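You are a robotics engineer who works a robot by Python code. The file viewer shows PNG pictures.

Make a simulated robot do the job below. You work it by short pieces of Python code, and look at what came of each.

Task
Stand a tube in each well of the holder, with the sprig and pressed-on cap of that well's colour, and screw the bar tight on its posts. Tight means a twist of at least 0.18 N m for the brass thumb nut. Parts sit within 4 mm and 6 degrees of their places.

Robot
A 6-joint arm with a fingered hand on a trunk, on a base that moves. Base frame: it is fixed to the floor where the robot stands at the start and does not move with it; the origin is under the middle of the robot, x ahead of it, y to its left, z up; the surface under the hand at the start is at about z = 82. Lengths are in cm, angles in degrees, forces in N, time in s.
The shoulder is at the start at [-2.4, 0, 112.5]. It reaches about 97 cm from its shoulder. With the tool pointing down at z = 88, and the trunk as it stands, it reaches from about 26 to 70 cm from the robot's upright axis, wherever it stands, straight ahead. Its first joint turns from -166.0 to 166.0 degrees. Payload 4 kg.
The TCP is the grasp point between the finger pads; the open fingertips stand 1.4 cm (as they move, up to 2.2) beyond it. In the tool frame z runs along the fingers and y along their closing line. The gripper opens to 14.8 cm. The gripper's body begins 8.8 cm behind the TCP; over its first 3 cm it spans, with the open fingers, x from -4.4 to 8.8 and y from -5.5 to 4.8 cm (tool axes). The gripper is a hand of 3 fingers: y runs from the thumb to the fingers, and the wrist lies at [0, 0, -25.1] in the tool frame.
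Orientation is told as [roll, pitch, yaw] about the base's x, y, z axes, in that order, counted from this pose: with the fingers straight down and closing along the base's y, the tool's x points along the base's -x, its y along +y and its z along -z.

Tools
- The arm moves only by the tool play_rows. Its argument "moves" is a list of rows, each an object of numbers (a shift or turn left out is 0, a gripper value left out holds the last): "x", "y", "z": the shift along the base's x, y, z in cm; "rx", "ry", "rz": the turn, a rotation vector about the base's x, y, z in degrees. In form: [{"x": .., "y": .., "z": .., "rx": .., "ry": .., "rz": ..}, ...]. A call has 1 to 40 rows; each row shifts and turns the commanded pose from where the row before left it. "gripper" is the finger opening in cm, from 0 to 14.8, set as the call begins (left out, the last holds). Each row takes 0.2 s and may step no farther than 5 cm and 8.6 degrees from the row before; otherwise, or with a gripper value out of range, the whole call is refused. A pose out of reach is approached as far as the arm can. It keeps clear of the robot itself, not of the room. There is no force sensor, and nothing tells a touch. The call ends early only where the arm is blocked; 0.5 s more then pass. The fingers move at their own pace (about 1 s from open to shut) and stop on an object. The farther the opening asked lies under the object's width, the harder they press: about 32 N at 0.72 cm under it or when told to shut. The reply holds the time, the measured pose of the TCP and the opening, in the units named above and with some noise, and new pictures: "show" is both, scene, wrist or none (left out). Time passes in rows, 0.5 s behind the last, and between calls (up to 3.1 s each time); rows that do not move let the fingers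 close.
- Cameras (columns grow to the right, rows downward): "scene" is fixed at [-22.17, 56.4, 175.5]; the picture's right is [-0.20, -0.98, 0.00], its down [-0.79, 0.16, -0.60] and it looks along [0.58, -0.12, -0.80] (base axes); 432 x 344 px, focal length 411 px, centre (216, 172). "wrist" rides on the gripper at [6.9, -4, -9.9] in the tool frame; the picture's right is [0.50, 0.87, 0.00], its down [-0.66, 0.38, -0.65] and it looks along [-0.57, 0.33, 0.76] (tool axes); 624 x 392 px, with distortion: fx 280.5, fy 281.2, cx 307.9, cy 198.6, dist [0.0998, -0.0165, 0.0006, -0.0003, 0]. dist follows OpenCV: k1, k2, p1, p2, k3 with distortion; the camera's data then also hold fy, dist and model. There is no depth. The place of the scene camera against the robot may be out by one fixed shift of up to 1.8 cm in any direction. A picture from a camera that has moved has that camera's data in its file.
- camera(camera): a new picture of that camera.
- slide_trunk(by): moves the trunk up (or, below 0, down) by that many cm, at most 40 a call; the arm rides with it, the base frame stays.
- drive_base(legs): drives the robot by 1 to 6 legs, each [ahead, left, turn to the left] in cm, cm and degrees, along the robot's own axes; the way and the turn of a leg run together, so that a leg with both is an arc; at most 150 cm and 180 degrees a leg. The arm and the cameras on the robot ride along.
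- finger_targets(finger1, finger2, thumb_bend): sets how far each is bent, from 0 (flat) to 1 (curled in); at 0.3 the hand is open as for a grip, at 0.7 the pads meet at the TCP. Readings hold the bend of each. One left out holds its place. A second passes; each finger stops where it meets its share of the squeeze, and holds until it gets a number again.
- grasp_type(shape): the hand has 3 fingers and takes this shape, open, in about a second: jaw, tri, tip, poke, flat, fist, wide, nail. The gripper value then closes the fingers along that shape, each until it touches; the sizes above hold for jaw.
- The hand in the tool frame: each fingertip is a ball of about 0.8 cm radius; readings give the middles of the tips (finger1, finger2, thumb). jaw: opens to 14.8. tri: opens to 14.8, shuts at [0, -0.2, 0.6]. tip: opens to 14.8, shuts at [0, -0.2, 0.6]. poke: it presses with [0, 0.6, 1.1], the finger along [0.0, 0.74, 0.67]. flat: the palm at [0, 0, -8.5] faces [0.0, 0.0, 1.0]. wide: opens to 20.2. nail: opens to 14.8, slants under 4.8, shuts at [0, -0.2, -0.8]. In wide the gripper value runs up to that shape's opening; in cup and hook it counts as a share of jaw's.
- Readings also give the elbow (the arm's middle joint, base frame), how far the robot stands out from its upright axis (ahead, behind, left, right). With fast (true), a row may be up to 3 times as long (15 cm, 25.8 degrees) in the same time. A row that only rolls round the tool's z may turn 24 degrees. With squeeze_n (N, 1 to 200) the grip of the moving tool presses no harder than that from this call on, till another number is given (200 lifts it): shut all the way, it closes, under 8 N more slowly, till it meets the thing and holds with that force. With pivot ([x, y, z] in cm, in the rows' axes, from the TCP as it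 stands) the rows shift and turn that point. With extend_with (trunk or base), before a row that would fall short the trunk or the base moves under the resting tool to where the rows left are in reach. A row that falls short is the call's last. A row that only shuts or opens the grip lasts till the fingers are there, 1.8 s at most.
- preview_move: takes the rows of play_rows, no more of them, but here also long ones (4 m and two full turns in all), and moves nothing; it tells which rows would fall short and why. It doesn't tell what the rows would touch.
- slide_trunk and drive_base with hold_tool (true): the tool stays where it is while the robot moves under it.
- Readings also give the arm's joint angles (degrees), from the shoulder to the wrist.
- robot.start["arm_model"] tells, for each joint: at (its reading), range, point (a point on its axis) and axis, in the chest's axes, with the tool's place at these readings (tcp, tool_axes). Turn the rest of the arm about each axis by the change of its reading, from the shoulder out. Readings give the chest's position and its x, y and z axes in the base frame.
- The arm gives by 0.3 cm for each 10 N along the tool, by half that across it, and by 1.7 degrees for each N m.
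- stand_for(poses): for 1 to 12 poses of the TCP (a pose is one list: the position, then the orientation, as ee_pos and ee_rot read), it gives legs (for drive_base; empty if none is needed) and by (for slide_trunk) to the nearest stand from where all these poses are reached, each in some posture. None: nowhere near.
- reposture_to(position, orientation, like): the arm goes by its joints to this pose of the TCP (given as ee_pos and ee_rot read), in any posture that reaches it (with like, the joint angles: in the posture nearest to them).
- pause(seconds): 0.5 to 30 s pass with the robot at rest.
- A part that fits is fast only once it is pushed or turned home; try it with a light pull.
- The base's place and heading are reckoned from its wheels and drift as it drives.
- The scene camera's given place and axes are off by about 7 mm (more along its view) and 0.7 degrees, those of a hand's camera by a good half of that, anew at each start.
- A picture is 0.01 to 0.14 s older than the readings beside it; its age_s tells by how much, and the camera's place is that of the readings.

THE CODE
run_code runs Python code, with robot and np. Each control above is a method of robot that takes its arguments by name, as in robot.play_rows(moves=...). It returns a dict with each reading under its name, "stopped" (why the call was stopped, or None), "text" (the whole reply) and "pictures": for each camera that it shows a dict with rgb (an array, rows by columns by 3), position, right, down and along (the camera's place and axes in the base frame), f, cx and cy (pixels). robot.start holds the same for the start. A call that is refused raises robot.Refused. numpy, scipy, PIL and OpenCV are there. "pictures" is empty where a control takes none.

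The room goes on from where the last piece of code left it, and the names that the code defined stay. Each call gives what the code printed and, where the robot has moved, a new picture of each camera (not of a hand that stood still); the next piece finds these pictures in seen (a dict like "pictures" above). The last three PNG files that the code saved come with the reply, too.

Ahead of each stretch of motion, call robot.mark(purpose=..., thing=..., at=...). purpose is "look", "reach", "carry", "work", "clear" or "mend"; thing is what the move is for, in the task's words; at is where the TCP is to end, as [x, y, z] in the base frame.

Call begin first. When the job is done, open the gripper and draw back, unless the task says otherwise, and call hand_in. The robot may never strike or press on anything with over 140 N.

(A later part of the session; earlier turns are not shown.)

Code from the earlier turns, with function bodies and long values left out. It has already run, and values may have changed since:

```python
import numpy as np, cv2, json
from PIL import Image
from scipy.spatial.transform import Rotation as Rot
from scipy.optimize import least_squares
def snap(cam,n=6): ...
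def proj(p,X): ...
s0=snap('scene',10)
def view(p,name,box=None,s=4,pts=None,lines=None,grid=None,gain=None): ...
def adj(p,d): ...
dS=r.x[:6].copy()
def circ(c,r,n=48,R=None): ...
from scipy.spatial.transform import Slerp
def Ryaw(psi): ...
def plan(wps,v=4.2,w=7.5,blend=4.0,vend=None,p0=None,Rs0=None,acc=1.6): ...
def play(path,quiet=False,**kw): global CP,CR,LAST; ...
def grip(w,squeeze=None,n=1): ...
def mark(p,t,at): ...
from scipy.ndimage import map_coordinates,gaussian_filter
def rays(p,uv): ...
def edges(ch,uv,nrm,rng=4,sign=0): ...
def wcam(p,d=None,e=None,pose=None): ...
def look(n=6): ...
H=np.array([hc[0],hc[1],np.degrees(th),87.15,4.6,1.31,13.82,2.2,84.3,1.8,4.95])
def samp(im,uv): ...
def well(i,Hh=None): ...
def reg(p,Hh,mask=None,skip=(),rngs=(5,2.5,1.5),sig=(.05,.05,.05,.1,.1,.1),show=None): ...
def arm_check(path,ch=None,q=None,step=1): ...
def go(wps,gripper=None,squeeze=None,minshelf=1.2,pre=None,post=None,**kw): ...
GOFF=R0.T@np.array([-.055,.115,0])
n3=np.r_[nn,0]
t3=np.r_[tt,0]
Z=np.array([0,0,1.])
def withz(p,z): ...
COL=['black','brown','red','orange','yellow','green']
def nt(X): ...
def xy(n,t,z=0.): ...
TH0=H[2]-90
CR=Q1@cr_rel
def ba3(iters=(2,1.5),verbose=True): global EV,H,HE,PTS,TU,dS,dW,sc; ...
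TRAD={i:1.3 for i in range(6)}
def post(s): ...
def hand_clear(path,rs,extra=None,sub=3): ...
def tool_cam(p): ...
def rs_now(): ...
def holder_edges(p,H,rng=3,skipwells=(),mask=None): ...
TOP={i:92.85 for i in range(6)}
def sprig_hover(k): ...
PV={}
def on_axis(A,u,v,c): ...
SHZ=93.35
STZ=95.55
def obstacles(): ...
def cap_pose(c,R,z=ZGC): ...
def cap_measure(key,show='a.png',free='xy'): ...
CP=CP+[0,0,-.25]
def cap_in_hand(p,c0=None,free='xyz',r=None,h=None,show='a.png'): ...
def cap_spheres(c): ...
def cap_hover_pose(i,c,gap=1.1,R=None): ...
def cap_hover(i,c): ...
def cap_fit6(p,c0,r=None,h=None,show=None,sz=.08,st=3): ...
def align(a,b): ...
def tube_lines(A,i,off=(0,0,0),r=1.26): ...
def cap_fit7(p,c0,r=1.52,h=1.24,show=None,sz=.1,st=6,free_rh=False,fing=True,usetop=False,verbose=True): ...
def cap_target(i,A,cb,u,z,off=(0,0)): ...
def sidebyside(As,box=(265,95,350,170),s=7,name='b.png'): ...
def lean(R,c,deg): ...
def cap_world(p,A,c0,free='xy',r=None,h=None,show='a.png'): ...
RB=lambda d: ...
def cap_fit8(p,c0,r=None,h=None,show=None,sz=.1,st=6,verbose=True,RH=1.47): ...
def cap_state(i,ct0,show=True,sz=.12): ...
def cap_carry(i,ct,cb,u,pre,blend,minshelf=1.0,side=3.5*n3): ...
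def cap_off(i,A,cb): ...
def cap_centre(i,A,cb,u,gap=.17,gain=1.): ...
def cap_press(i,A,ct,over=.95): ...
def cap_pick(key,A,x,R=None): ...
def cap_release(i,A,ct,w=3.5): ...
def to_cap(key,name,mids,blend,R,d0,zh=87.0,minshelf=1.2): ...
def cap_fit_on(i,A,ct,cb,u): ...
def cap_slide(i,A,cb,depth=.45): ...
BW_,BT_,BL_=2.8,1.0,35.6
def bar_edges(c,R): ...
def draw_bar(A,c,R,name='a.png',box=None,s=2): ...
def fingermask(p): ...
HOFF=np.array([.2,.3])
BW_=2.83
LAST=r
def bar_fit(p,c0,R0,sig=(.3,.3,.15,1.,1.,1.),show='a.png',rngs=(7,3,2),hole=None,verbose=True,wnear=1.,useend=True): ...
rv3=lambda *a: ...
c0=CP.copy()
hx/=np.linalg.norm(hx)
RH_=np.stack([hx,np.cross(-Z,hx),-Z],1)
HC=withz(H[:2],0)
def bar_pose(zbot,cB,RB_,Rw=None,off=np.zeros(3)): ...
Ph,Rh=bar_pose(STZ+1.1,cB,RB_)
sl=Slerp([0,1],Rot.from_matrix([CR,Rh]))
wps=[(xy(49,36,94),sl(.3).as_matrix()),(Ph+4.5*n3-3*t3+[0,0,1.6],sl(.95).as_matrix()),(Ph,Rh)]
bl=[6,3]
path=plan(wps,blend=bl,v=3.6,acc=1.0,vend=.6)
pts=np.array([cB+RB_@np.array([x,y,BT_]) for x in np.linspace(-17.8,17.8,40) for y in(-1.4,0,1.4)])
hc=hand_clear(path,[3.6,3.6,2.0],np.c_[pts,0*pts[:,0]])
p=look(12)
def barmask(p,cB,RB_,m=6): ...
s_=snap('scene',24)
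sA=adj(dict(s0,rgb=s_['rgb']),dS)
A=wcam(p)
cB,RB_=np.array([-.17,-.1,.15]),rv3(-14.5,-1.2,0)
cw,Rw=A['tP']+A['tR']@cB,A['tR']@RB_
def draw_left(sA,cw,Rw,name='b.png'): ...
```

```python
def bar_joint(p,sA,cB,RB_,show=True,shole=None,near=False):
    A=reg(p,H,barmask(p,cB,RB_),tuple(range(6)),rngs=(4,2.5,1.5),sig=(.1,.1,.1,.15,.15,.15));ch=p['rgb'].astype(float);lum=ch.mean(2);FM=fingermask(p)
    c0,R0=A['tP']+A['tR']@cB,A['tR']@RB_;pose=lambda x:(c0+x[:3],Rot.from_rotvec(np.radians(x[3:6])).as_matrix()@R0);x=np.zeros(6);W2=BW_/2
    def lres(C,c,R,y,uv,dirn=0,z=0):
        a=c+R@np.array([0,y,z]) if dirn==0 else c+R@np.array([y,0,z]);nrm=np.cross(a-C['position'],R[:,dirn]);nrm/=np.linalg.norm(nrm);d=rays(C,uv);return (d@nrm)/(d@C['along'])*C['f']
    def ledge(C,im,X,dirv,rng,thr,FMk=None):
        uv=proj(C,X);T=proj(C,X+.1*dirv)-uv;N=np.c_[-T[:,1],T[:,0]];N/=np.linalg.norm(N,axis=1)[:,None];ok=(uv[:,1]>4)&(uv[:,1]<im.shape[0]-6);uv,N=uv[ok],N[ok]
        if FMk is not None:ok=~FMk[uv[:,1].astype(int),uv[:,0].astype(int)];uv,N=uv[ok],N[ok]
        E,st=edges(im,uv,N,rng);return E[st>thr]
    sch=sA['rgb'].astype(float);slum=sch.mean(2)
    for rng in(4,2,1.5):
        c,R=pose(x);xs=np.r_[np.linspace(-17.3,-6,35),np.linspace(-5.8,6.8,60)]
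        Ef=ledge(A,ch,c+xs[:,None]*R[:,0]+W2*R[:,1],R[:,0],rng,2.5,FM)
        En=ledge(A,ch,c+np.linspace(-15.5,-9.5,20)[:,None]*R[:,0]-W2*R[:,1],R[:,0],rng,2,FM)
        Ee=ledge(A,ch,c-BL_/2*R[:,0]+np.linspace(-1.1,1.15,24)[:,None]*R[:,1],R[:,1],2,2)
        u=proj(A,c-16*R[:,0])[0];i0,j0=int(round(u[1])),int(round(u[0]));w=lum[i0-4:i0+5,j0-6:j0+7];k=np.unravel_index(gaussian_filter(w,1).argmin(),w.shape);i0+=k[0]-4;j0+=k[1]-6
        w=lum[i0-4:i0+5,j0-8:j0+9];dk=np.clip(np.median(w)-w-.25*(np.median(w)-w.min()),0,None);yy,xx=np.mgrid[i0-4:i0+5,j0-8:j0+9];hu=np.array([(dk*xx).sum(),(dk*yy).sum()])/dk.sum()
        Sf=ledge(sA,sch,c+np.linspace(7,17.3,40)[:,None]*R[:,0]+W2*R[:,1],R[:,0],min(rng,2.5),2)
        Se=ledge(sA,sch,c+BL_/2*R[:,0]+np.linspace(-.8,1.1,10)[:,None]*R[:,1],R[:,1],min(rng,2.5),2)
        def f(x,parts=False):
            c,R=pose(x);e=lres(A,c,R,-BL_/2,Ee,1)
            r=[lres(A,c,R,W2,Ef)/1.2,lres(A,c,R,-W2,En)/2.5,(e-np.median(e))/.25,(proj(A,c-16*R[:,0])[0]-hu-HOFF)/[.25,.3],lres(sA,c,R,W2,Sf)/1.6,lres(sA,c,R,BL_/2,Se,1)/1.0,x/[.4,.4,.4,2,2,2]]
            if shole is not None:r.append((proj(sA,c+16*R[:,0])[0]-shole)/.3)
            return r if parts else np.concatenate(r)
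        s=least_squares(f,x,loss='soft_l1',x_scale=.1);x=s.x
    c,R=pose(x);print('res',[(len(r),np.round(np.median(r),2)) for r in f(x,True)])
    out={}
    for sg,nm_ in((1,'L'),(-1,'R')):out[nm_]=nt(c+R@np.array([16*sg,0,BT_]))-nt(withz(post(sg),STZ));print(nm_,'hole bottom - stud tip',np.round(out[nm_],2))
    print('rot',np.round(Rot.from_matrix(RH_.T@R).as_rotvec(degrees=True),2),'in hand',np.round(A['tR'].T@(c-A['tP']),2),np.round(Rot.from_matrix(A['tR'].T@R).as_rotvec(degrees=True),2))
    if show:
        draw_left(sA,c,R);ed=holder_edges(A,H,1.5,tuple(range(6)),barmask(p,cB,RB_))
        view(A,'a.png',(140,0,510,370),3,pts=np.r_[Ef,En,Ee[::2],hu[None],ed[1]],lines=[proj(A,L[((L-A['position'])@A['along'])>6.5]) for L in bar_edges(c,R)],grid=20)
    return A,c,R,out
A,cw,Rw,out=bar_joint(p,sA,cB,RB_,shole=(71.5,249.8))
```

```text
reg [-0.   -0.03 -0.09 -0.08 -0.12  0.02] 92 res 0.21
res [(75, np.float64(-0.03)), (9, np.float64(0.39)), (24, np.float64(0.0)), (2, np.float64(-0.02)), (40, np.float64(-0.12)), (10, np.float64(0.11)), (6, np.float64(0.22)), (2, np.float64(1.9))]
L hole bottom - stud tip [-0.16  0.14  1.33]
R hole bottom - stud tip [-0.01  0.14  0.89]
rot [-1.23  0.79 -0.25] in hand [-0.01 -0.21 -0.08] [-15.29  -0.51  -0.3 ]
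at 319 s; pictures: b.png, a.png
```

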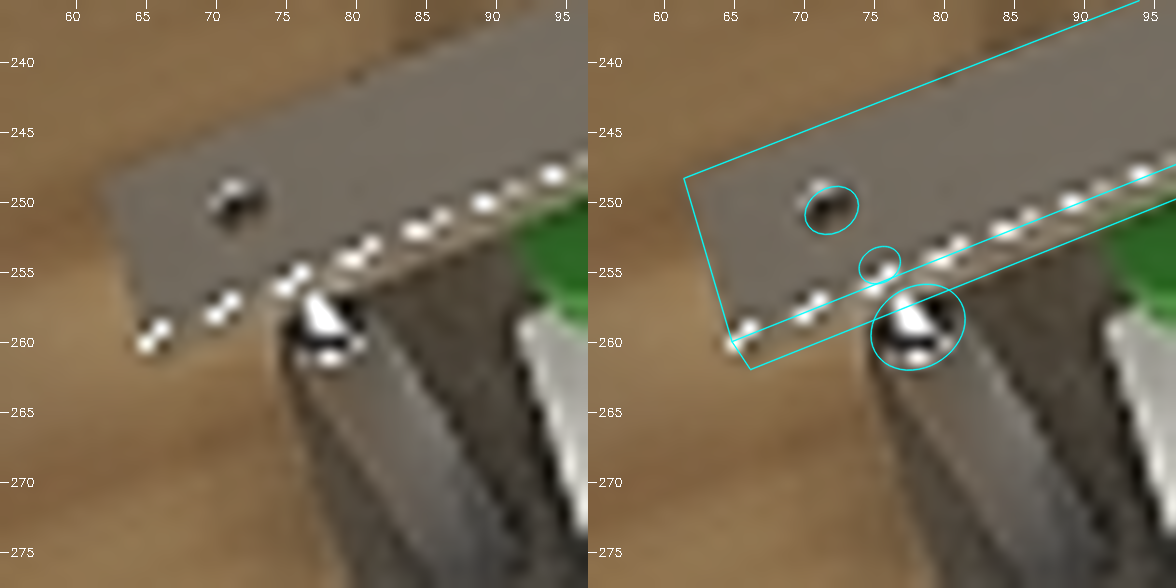

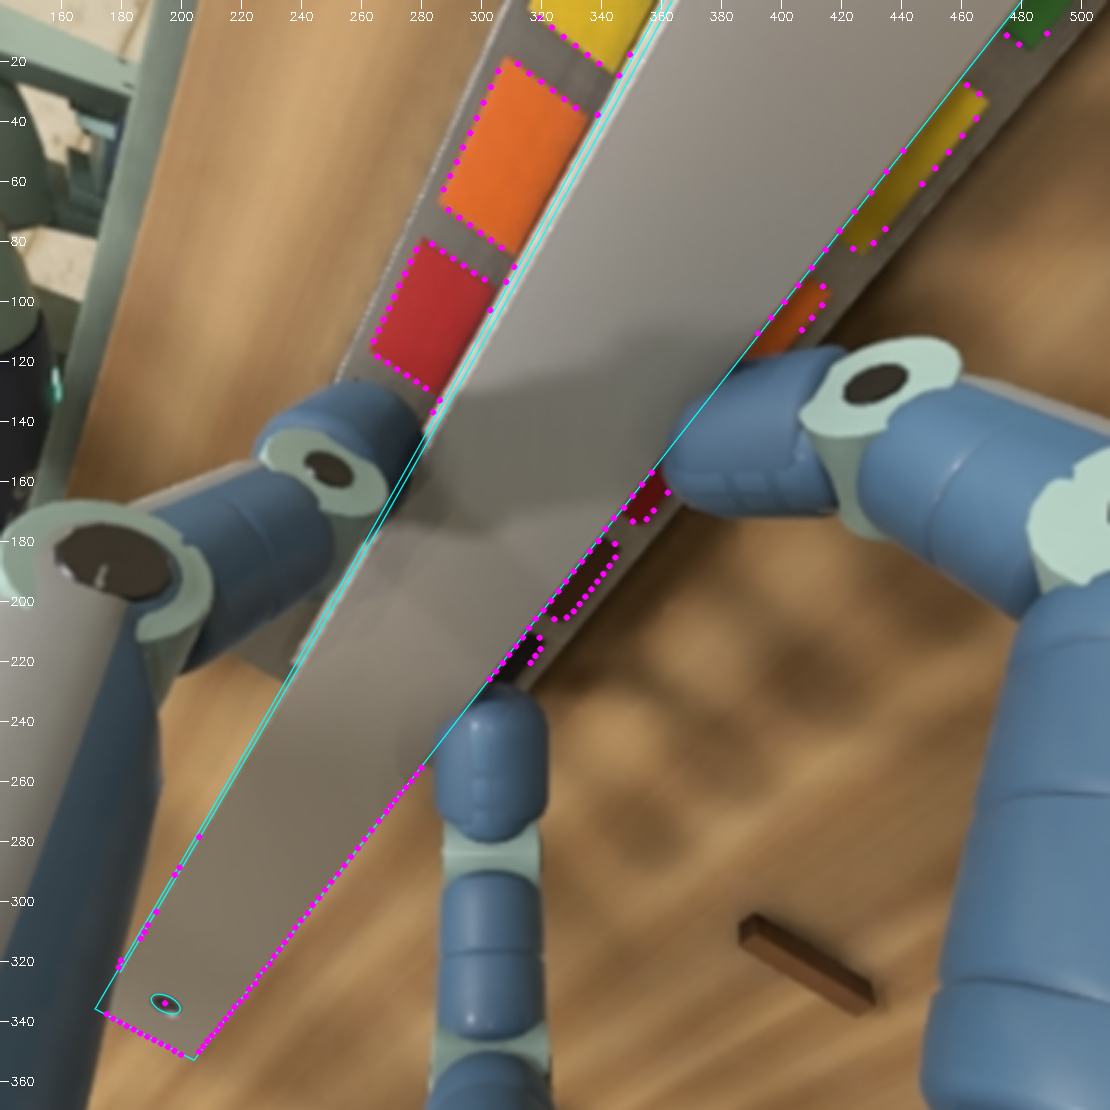

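```python
import matplotlib;matplotlib.use('Agg') if False else None
def prof(p,c,R,x0,x1,y0,y1):
    At=tool_cam(p);ys=np.arange(y0,y1,.01);im=p['rgb'].astype(float)
    return ys,np.mean([samp(im,proj(At,c+x*R[:,0]+ys[:,None]*R[:,1])) for x in np.linspace(x0,x1,12)],0)
cJ,RJ=A['tR'].T@(cw-A['tP']),A['tR'].T@Rw
img=np.full((900,1200,3),255,np.uint8)
for j,(x0,x1) in enumerate(((5.5,6.5),(2.5,3.5),(-4.5,-3),(-9,-7),(-14,-11))):
    for k,col in(('bl2',(255,0,0)),('bp0',(0,0,255)),('bg3',(0,160,0))):
        for side,(y0,y1),ox in((0,(-1.75,-1.1),0),(1,(1.1,1.75),600)):
            ys,c=prof(PV[k],cJ,RJ,x0,x1,y0,y1);pts=np.c_[ox+(ys-y0)*900,j*180+175-c[:,2]*.75].astype(np.int32);cv2.polylines(img,[pts],False,col,1,cv2.LINE_AA)
            for yy in np.arange(round(y0+.05,1),y1,.1):X=int(ox+(yy-y0)*900);cv2.line(img,(X,j*180),(X,j*180+178),(220,220,220),1);cv2.putText(img,'%.1f'%yy,(X-12,j*180+12),0,.35,(0,0,0),1)
Image.fromarray(img).save('a.png')
Image.fromarray(np.hstack([view(PV[k],None,(290,0,380,120),6,grid=10) for k in('bl2','bp0')])).save('b.png')
```

```text
Traceback (most recent call last):
  File "code175", line 1, in <module>
    import matplotlib;matplotlib.use('Agg') if False else None
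    ^^^^^^^^^^^^^^^^^
ModuleNotFoundError: No module named 'matplotlib'
at 319 s; pictures: none, as the robot has not moved
```

```python
def prof(p,c,R,x0,x1,y0,y1):
    At=tool_cam(p);ys=np.arange(y0,y1,.01);im=p['rgb'].astype(float)
    return ys,np.mean([samp(im,proj(At,c+x*R[:,0]+ys[:,None]*R[:,1])) for x in np.linspace(x0,x1,12)],0)
cJ,RJ=A['tR'].T@(cw-A['tP']),A['tR'].T@Rw
img=np.full((900,1200,3),255,np.uint8)
for j,(x0,x1) in enumerate(((5.5,6.5),(3.2,4),(-5.5,-4),(-9,-7),(-14,-11))):
    for side,(y0,y1),ox in((0,(-1.75,-1.1),0),(1,(1.1,1.75),600)):
        for yy in np.arange(round(y0+.06,1),y1,.1):X=int(ox+(yy-y0)*900);cv2.line(img,(X,j*180),(X,j*180+178),(220,220,220),1);cv2.putText(img,'%.1f'%yy,(X-12,j*180+12),0,.35,(0,0,0),1)
        for k,col in(('bl2',(255,0,0)),('bp0',(0,0,255)),('bg3',(0,160,0))):
            ys,c=prof(PV[k],cJ,RJ,x0,x1,y0,y1);pts=np.c_[ox+(ys-y0)*900,j*180+175-c[:,2]*.75].astype(np.int32);cv2.polylines(img,[pts],False,col,1,cv2.LINE_AA)
Image.fromarray(img).save('a.png')
Image.fromarray(np.hstack([view(PV[k],None,(290,0,380,120),6,grid=10) for k in('bl2','bp0')])).save('b.png')
```

```text
at 319 s; pictures: a.png, b.png
```

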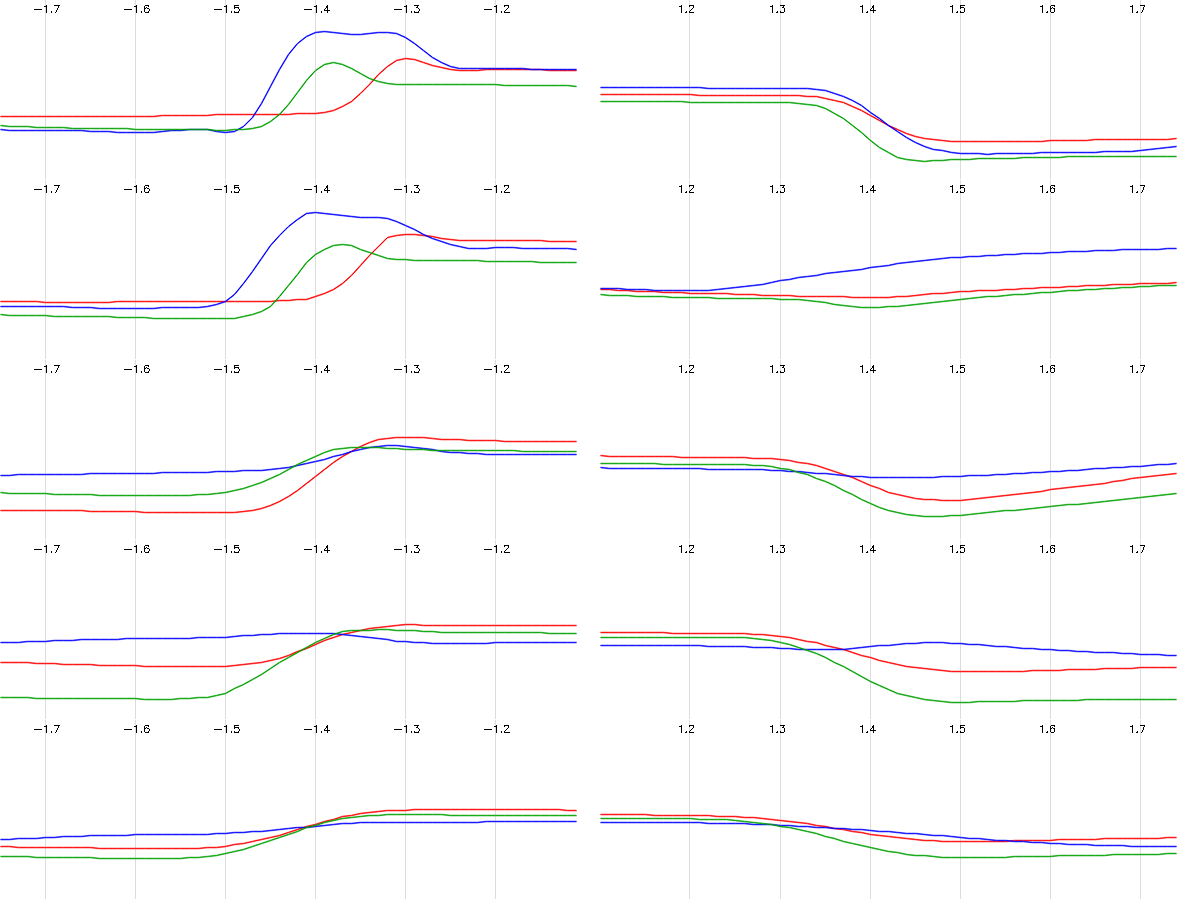

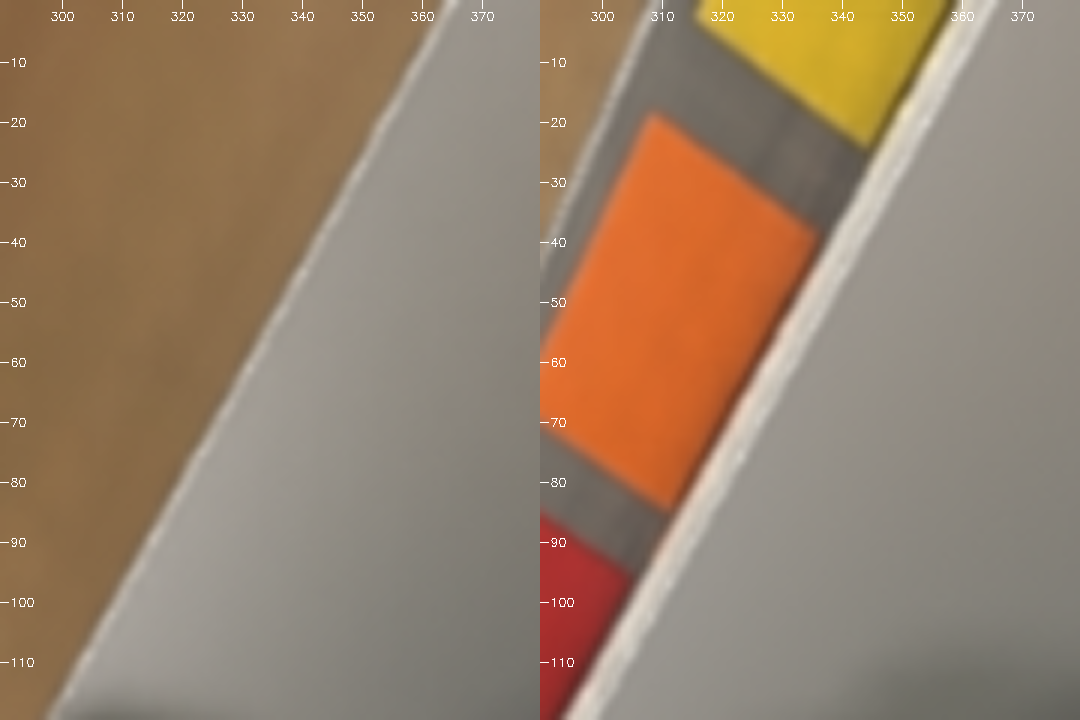

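```python
def bar_from_ends(Lp,Rp,roll=0):
    x=(Lp-Rp)/np.linalg.norm(Lp-Rp);y=np.cross(-Z,x);y/=np.linalg.norm(y);R=np.stack([x,y,np.cross(x,y)],1)@rv3(roll,0,0)
    return (Lp+Rp)/2-R[:,2]*BT_,R
def endpt(s,o):return withz(post(s),STZ)+o[0]*n3+o[1]*t3+o[2]*Z
cw,Rw=bar_from_ends(endpt(1,(-.06,.05,1.06)),endpt(-1,(0,.05,.82)),-1.0)
cB,RB_=A['tR'].T@(cw-A['tP']),A['tR'].T@Rw;print(cB,Rot.from_matrix(RB_).as_rotvec(degrees=True))
def bar_cmd(A,cw,Rw,oL,oR,roll=0):
    c2,R2=bar_from_ends(endpt(1,oL),endpt(-1,oR),roll);Q=R2@Rw.T
    return CP+(c2+Q@(A['tP']-cw)-A['tP']),Q@CR
path=[bar_cmd(A,cw,Rw,(0,0,zl),(0,0,zr)) for zl,zr in((1.0,.55),(.85,.2),(.6,-.1),(.4,-.3),(.25,-.45))]
play(path)
def bar_look(cB,RB_):
    p=look(10);At=tool_cam(p);lum=p['rgb'].astype(float).mean(2);s_=snap('scene',20);sA=adj(dict(s0,rgb=s_['rgb']),dS)
    A=reg(p,H,barmask(p,cB,RB_),tuple(range(6)),rngs=(4,2.5,1.5),sig=(.1,.1,.1,.15,.15,.15));cw,Rw=A['tP']+A['tR']@cB,A['tR']@RB_
    for sg,nm_ in((1,'L'),(-1,'R')):print(nm_,'if unchanged in hand',np.round(nt(cw+Rw@np.array([16*sg,0,BT_]))-nt(withz(post(sg),STZ)),2))
    draw_left(sA,cw,Rw);ls=[proj(At,L[((L-At['position'])@At['along'])>6.5]) for L in bar_edges(cB,RB_)]
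    Image.fromarray(np.hstack([view(At,None,(160,300,240,380),8,lines=ls,grid=10),view(At,None,(340,0,500,160),4,lines=ls,grid=20)])).save('a.png')
    return p,A,sA,cw,Rw
p,A,sA,cw,Rw=bar_look(cB,RB_)
```

```text
[-0.1  -0.11  0.07] [-15.06  -0.85  -0.11]
t 320.4 ee [23.28 61.78 96.53] [-15.3, 2.4, -76.3] err [-0.15  0.11 -0.26] [0.19 0.11 0.07] w 3.63 stop None
reg [-0.03  0.02 -0.03 -0.17 -0.08  0.03] 80 res 0.23
L if unchanged in hand [0.02 0.19 0.4 ]
R if unchanged in hand [ 0.07  0.2  -0.36]
at 320 s; pictures: scene, wrist, b.png, a.png
```

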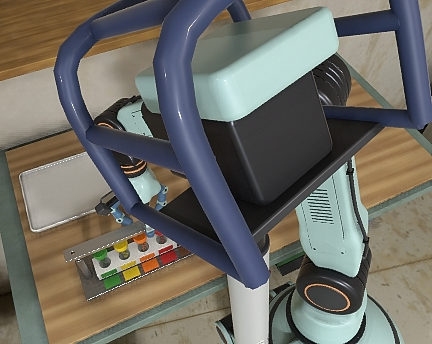

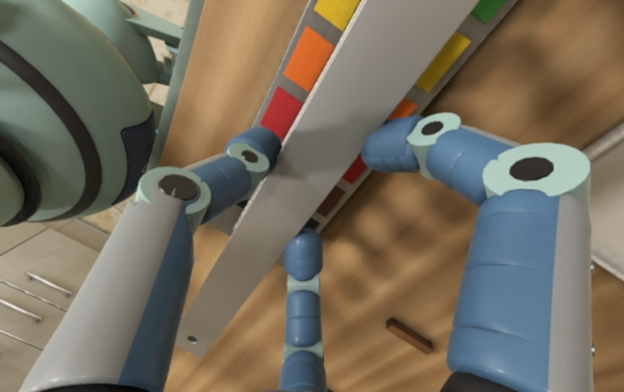

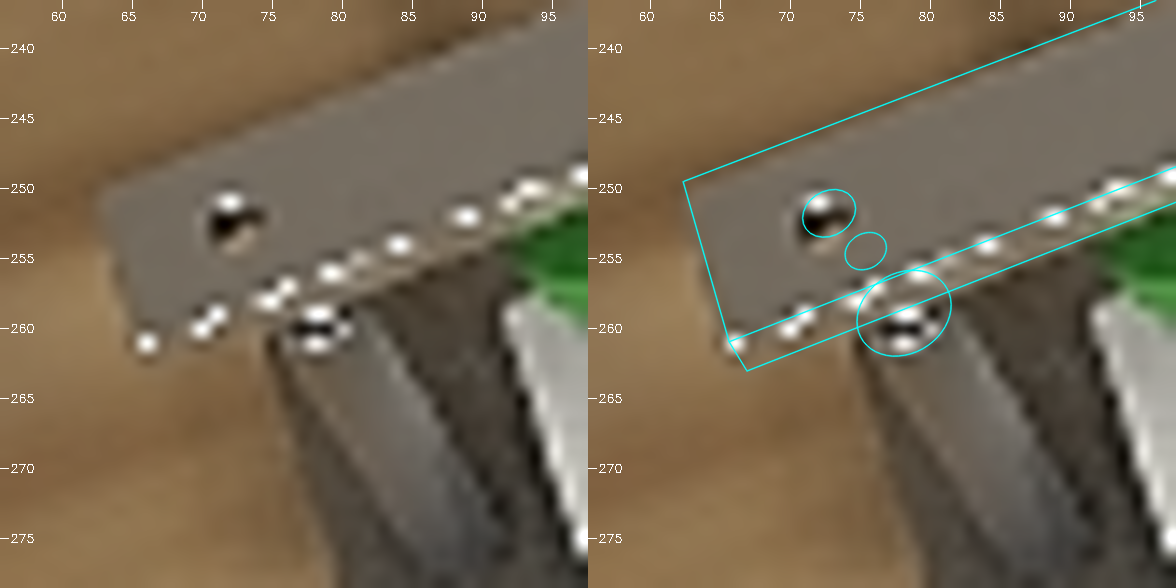

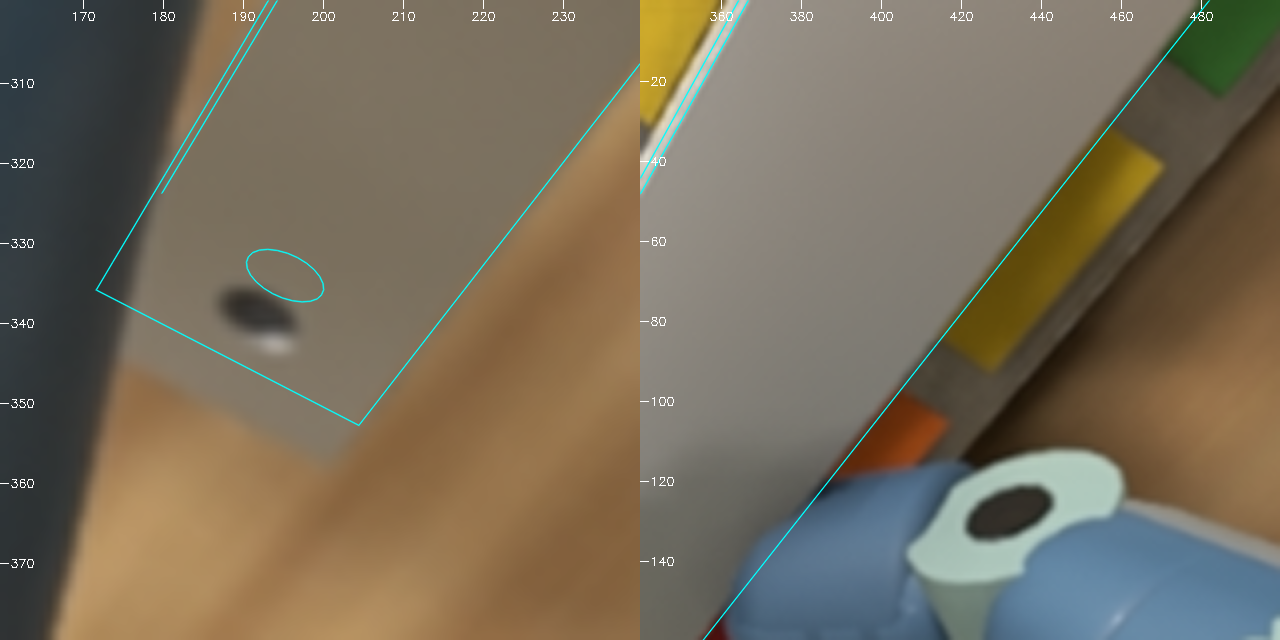

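```python
c0=CP.copy();d=-.27*t3-.03*n3
play([(c0+d*f,CR) for f in(.35,.7,1)])
p,A,sA,cw,Rw=bar_look(cB,RB_)
```

```text
t 321.4 ee [23.47 61.53 96.62] [-15.3, 2.4, -76.4] err [ 0.01  0.13 -0.17] [ 0.19  0.11 -0.03] w 3.62 stop None
reg [-0.02 -0.01 -0.06 -0.14 -0.06  0.06] 85 res 0.19
L if unchanged in hand [ 0.04 -0.12  0.41]
R if unchanged in hand [ 0.09 -0.11 -0.4 ]
at 321 s; pictures: scene, wrist, b.png, a.png
```

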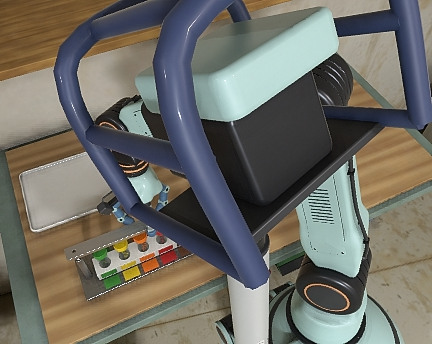

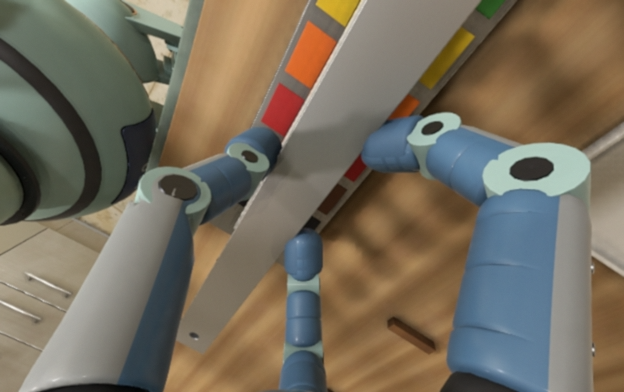

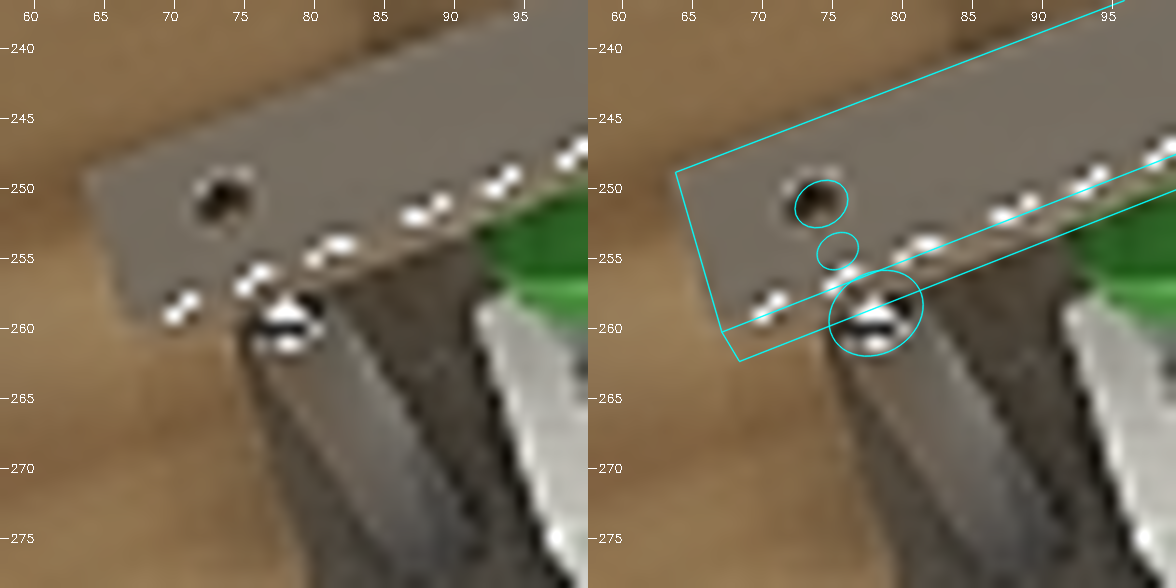

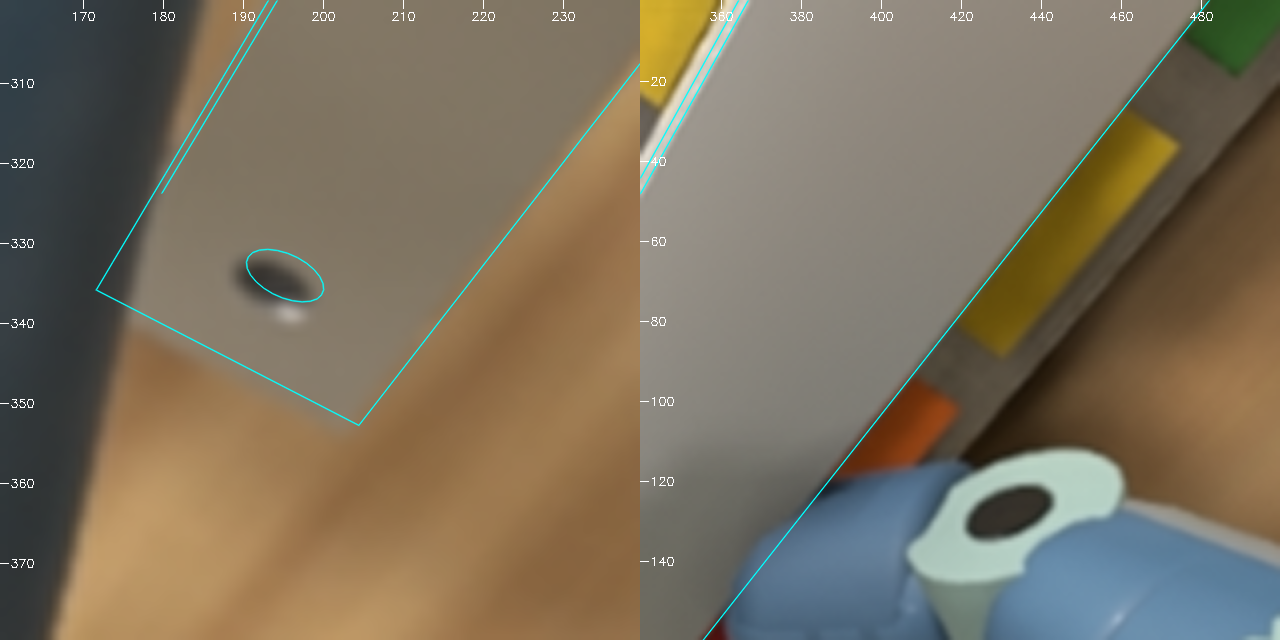

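```python
path=[bar_cmd(A,cw,Rw,(nl,-.10,zl),(nr,-.10,zr)) for nl,nr,zl,zr in((-.01,.06,.25,-.45),(-.02,.04,0,-.6),(-.02,.04,-.3,-.75),(-.02,.04,-.55,-.85))]
play(path)
p,A,sA,cw,Rw=bar_look(cB,RB_)
```

```text
t 322.5 ee [23.29 61.49 96.  ] [-15.1, 1.8, -76.3] err [-0.11  0.08 -0.08] [0.48 0.23 0.06] w 3.6 stop None
reg [-0.03 -0.02 -0.11 -0.07 -0.04 -0.  ] 82 res 0.24
L if unchanged in hand [-0.09 -0.14 -0.44]
R if unchanged in hand [-0.05 -0.14 -0.92]
at 323 s; pictures: scene, wrist, b.png, a.png
```

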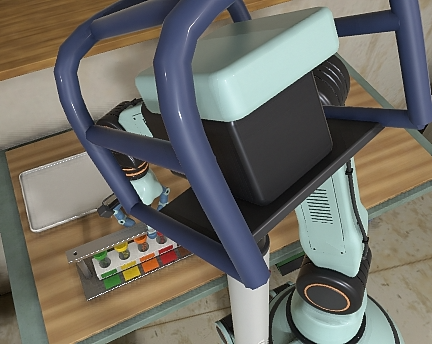

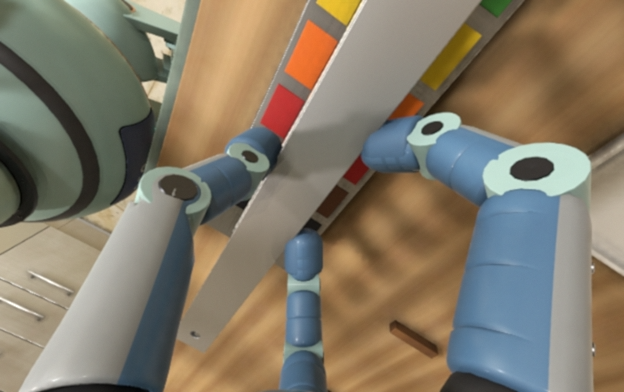

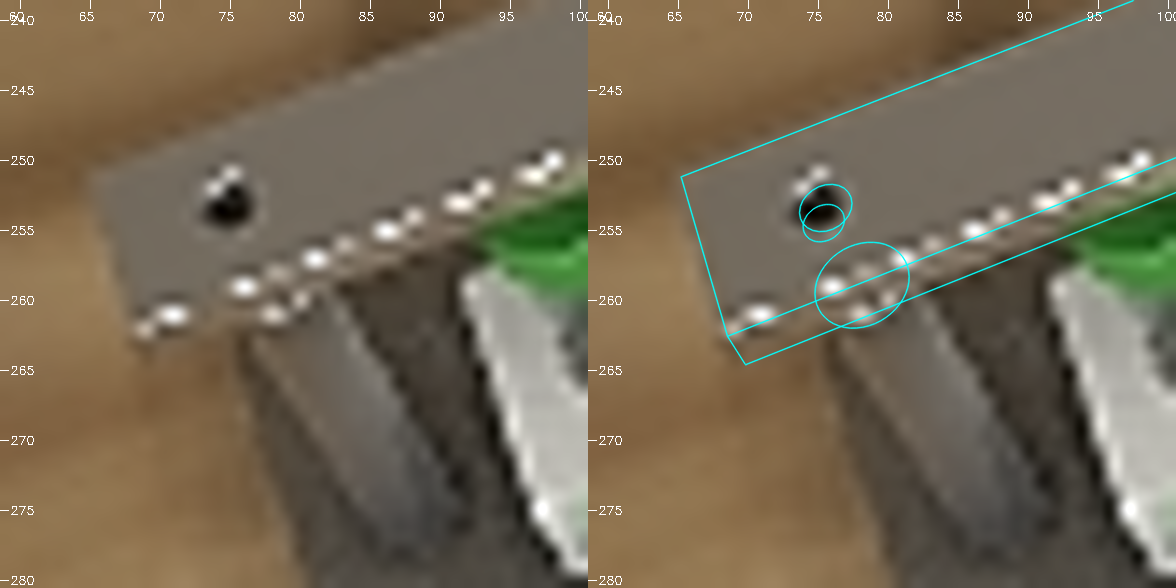

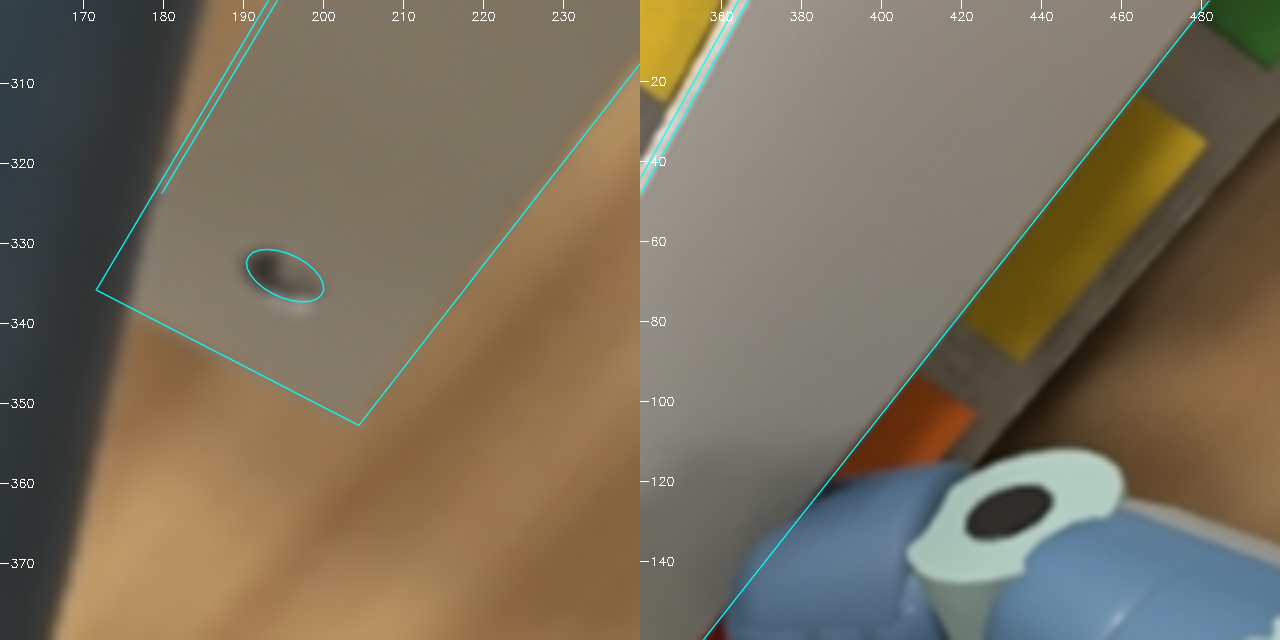

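```python
path=[bar_cmd(A,cw,Rw,(-.04,-.10,zl),(-.02,-.10,zr)) for zl,zr in((-.85,-1.1),(-1.4,-1.5),(-1.85,-1.9),(-2.15,-2.15),(-2.27,-2.27))]
play(path)
p,A,sA,cw,Rw=bar_look(cB,RB_)
```

```text
t 323.8 ee [23.36 61.44 94.51] [-14.8, 0.5, -76.3] err [-0.06 -0.04  0.02] [ 0.08 -0.07  0.09] w 3.6 stop None
reg [-0.09 -0.   -0.11  0.05 -0.5  -0.02] 101 res 0.17
L if unchanged in hand [-0.08 -0.13 -2.3 ]
R if unchanged in hand [-0.06 -0.13 -2.11]
at 324 s; pictures: scene, wrist, b.png, a.png
```

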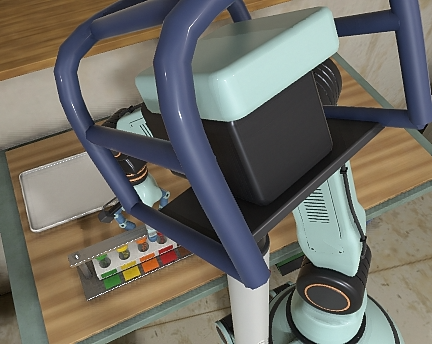

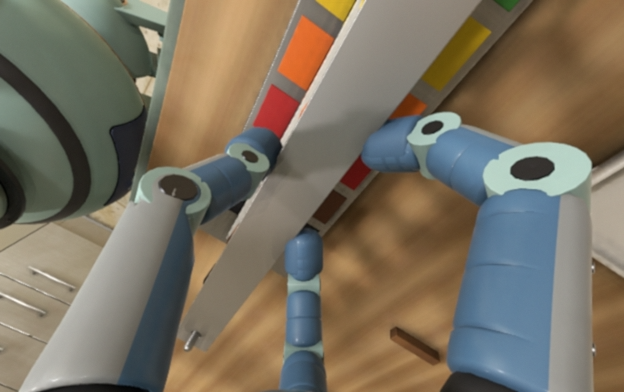

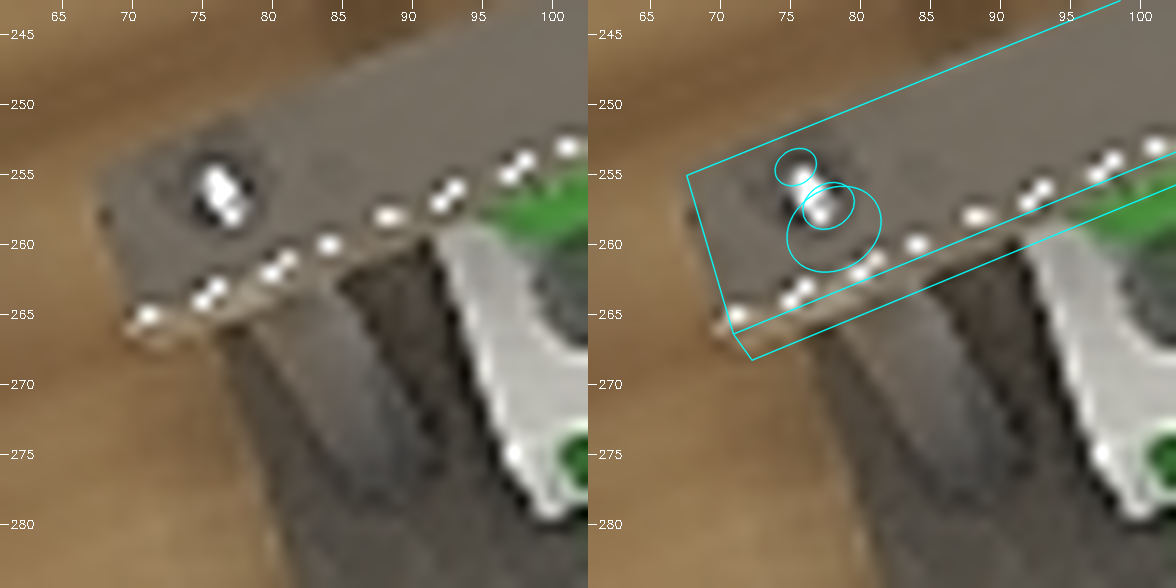

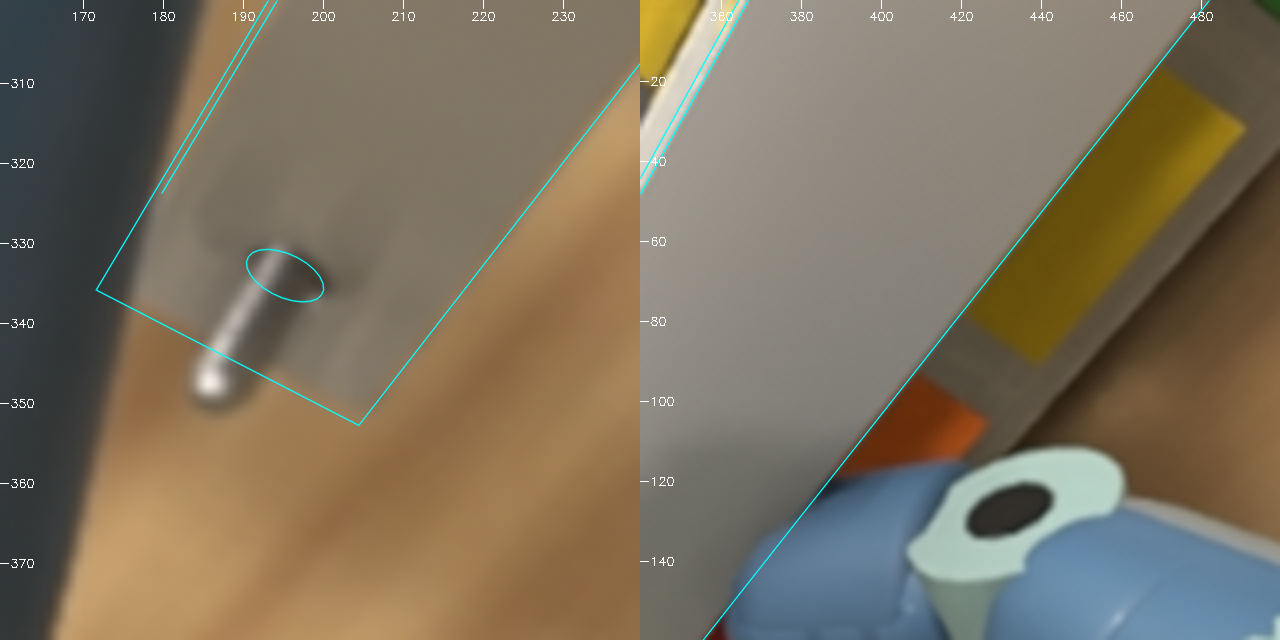

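```python
BARTOP=SHZ+BT_
def obstacles():
    O={COL[i]:(well(i)[:2],TRAD[i],TOP[i]) for i in range(6)}
    for s,nm_ in((-1,'R'),(1,'L')):O['stud'+nm_]=(post(s)[:2],NUTR[s],NUTTOP[s])
    for k,x in enumerate(np.arange(-16.6,16.7,1.04)):O['bar%d'%k]=((HC+x*hx)[:2],1.45,BARTOP)
    return O
NUTR={1:.3,-1:.3};NUTTOP={1:STZ,-1:STZ}
_hc=hand_clear
def hclear(path,rs,extra=None):
    o=_hc(path,rs,extra);b=[v for k,v in o.items() if k.startswith('bar')];o={k:v for k,v in o.items() if not k.startswith('bar')}
    if b:o['bar']=min(b)
    return o
mark('clear','bar on its posts',CP+[0,0,3.5]);grip(7.6)
p=look(8);s_=snap('scene',16);PV['brel']=p;PV['brels']=adj(dict(s0,rgb=s_['rgb']),dS);print(LAST['fingertips'])
A=reg(p,H,barmask(p,cB,RB_),tuple(range(6)),rngs=(4,2.5,1.5),sig=(.1,.1,.1,.15,.15,.15))
cs,Rs=bar_from_ends(endpt(1,(0,0,-2.2)),endpt(-1,(0,0,-2.2)));draw_left(PV['brels'],cs,Rs)
view(A,'a.png',(140,180,320,380),5,lines=[proj(A,L[((L-A['position'])@A['along'])>6.5]) for L in bar_edges(cs,Rs)]+[proj(A,circ(withz(post(-1),STZ),.2))],grid=20)
RN1=Ryaw(TH0+10);P=withz(PTS['nut1'],87.0)-RN1@GOFF;sl=Slerp([0,1],Rot.from_matrix([CR,RN1]))
wps=[(CP+[0,0,3.4],sl(.03).as_matrix()),(xy(47,52.5,97.5),sl(.45).as_matrix()),(withz(P-4*n3,89.5),sl(.92).as_matrix()),(P,RN1)];bl=[1.5,4,3]
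path=plan(wps,blend=bl,w=8.2,vend=.8);print(len(path),arm_check(path),hclear(path[1:],[4.6]*3))
```

```text
t 325.6 ee [23.5  61.41 94.21] [-14.8, 0.4, -76.3] err [ 0.08 -0.07 -0.28] [-0.01 -0.09  0.09] w 7.76 stop None
[[3.99, 2.32, 0.63], [-4.09, 2.33, 0.62], [0.04, -4.76, 0.57]]
reg [-0.12  0.01  0.01  0.04 -0.55 -0.03] 98 res 0.16
17 {'ok': True, 'shelf': np.float64(4.6003510613620495), 'qmin': array([-38.49,   6.16,   0.  ,  87.58,  -6.27,  53.87, -72.39]), 'qmax': array([-22.05,  28.61,   0.  , 110.77,   3.69,  69.64,  38.59]), 'qend': array([-22.05,  28.61,   0.  ,  87.58,  -5.01,  53.87, -72.39]), 'dq': np.float64(9.150394806192281)} {'low z': 85.55, 'bar': 1.36}
at 326 s; pictures: scene, wrist, b.png, a.png
```

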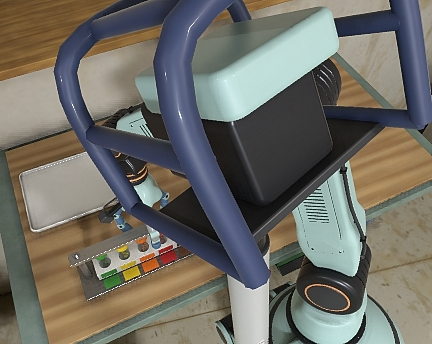

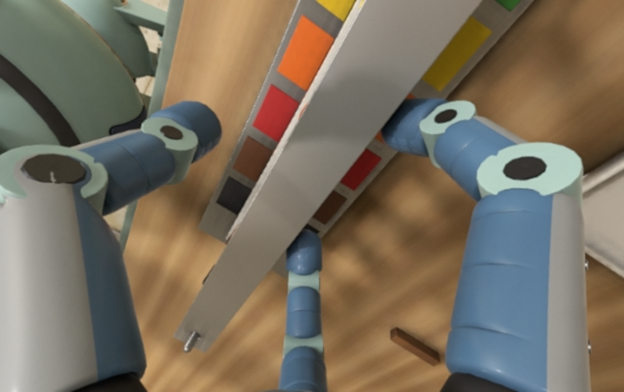

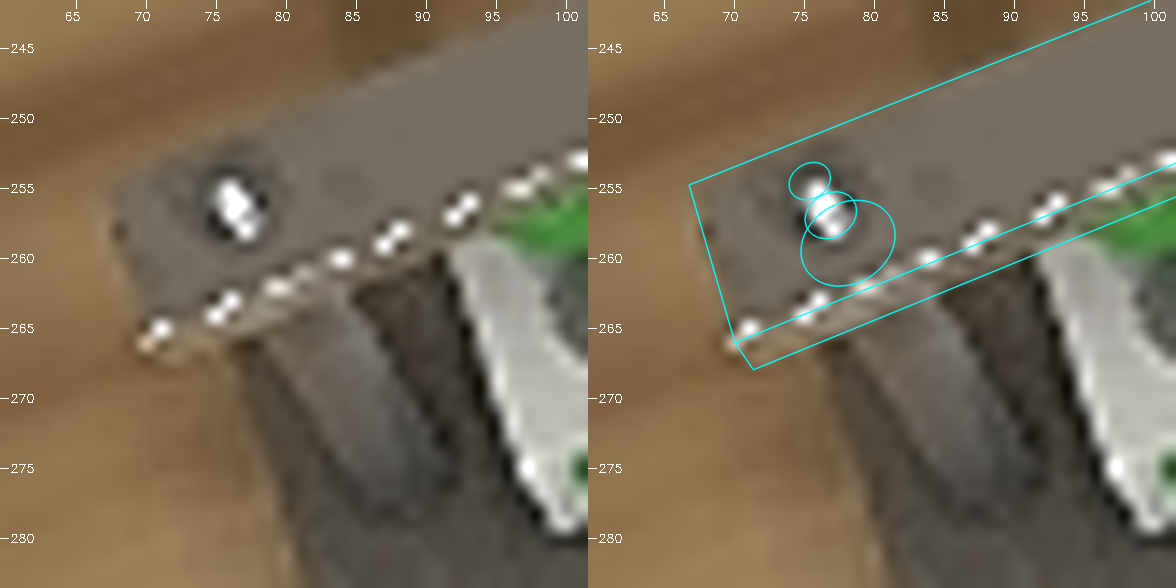

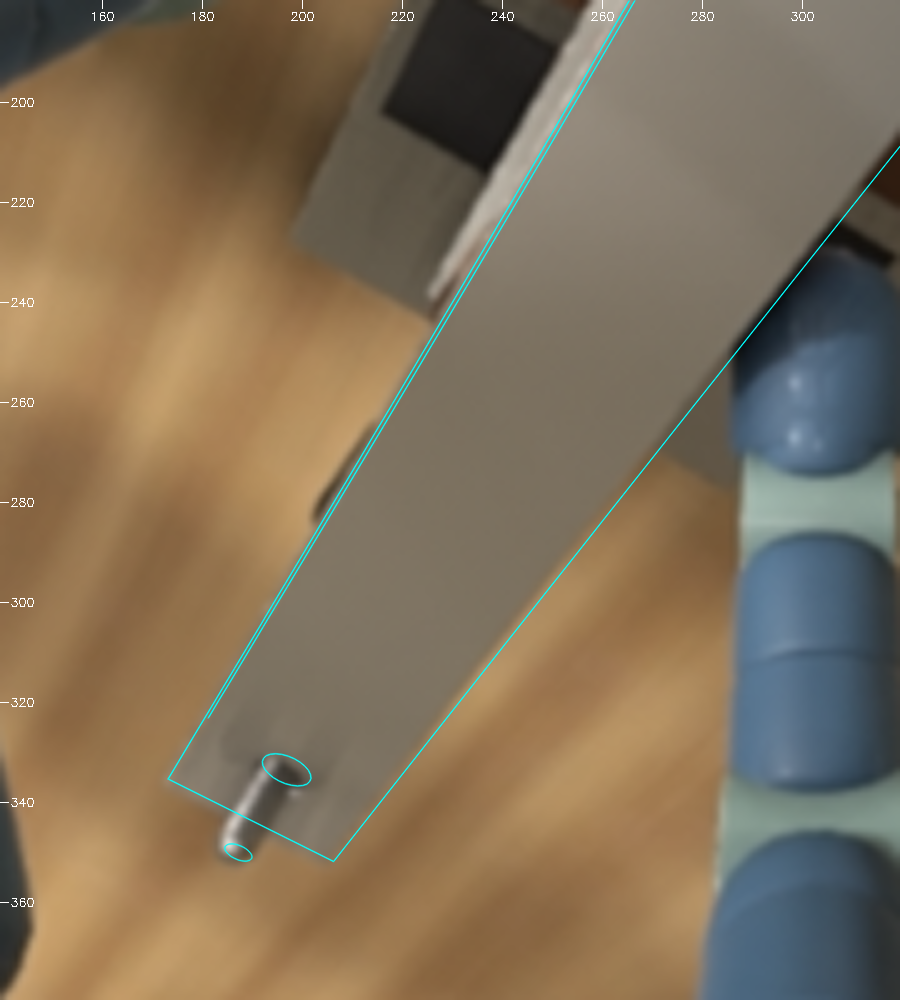

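```python
pre=[(CP+.45*n3+[0,0,.1],CR),(CP+.8*n3+[0,0,1.3],CR)]
wps=[(CP+.9*n3+[0,0,3.9],sl(.03).as_matrix()),(xy(47,52.5,97.8),sl(.45).as_matrix()),(withz(P-4*n3,89.5),sl(.92).as_matrix()),(P,RN1)]
print(hclear(pre+plan(wps,blend=bl,w=8.2,vend=.8,p0=pre[-1][0],Rs0=CR)[:1],[4.68]*3))
mark('reach','first brass thumb nut',withz(P,84.95));go(wps,pre=pre,blend=bl,w=8.2,vend=.8)
p=look(10);A=wcam(p);PV['n1h']=p;u=proj(A,PTS['nut1'])[0]
view(A,'a.png',(u[0]-45,u[1]-45,u[0]+45,u[1]+40),11,pts=[u],lines=[proj(A,circ(PTS['nut1'],1.2))],grid=10)
```

```text
{'brown': 1.48, 'red': 0.87, 'orange': 0.82, 'yellow': 1.63, 'low z': 92.53, 'bar': 0.38}
t 329.8 ee [47.   62.87 86.7 ] [0.0, 0.4, 23.9] err [-0.07 -0.06 -0.3 ] [-0.16  0.37  0.01] w 7.7 stop None
at 330 s; pictures: scene, wrist, a.png
```

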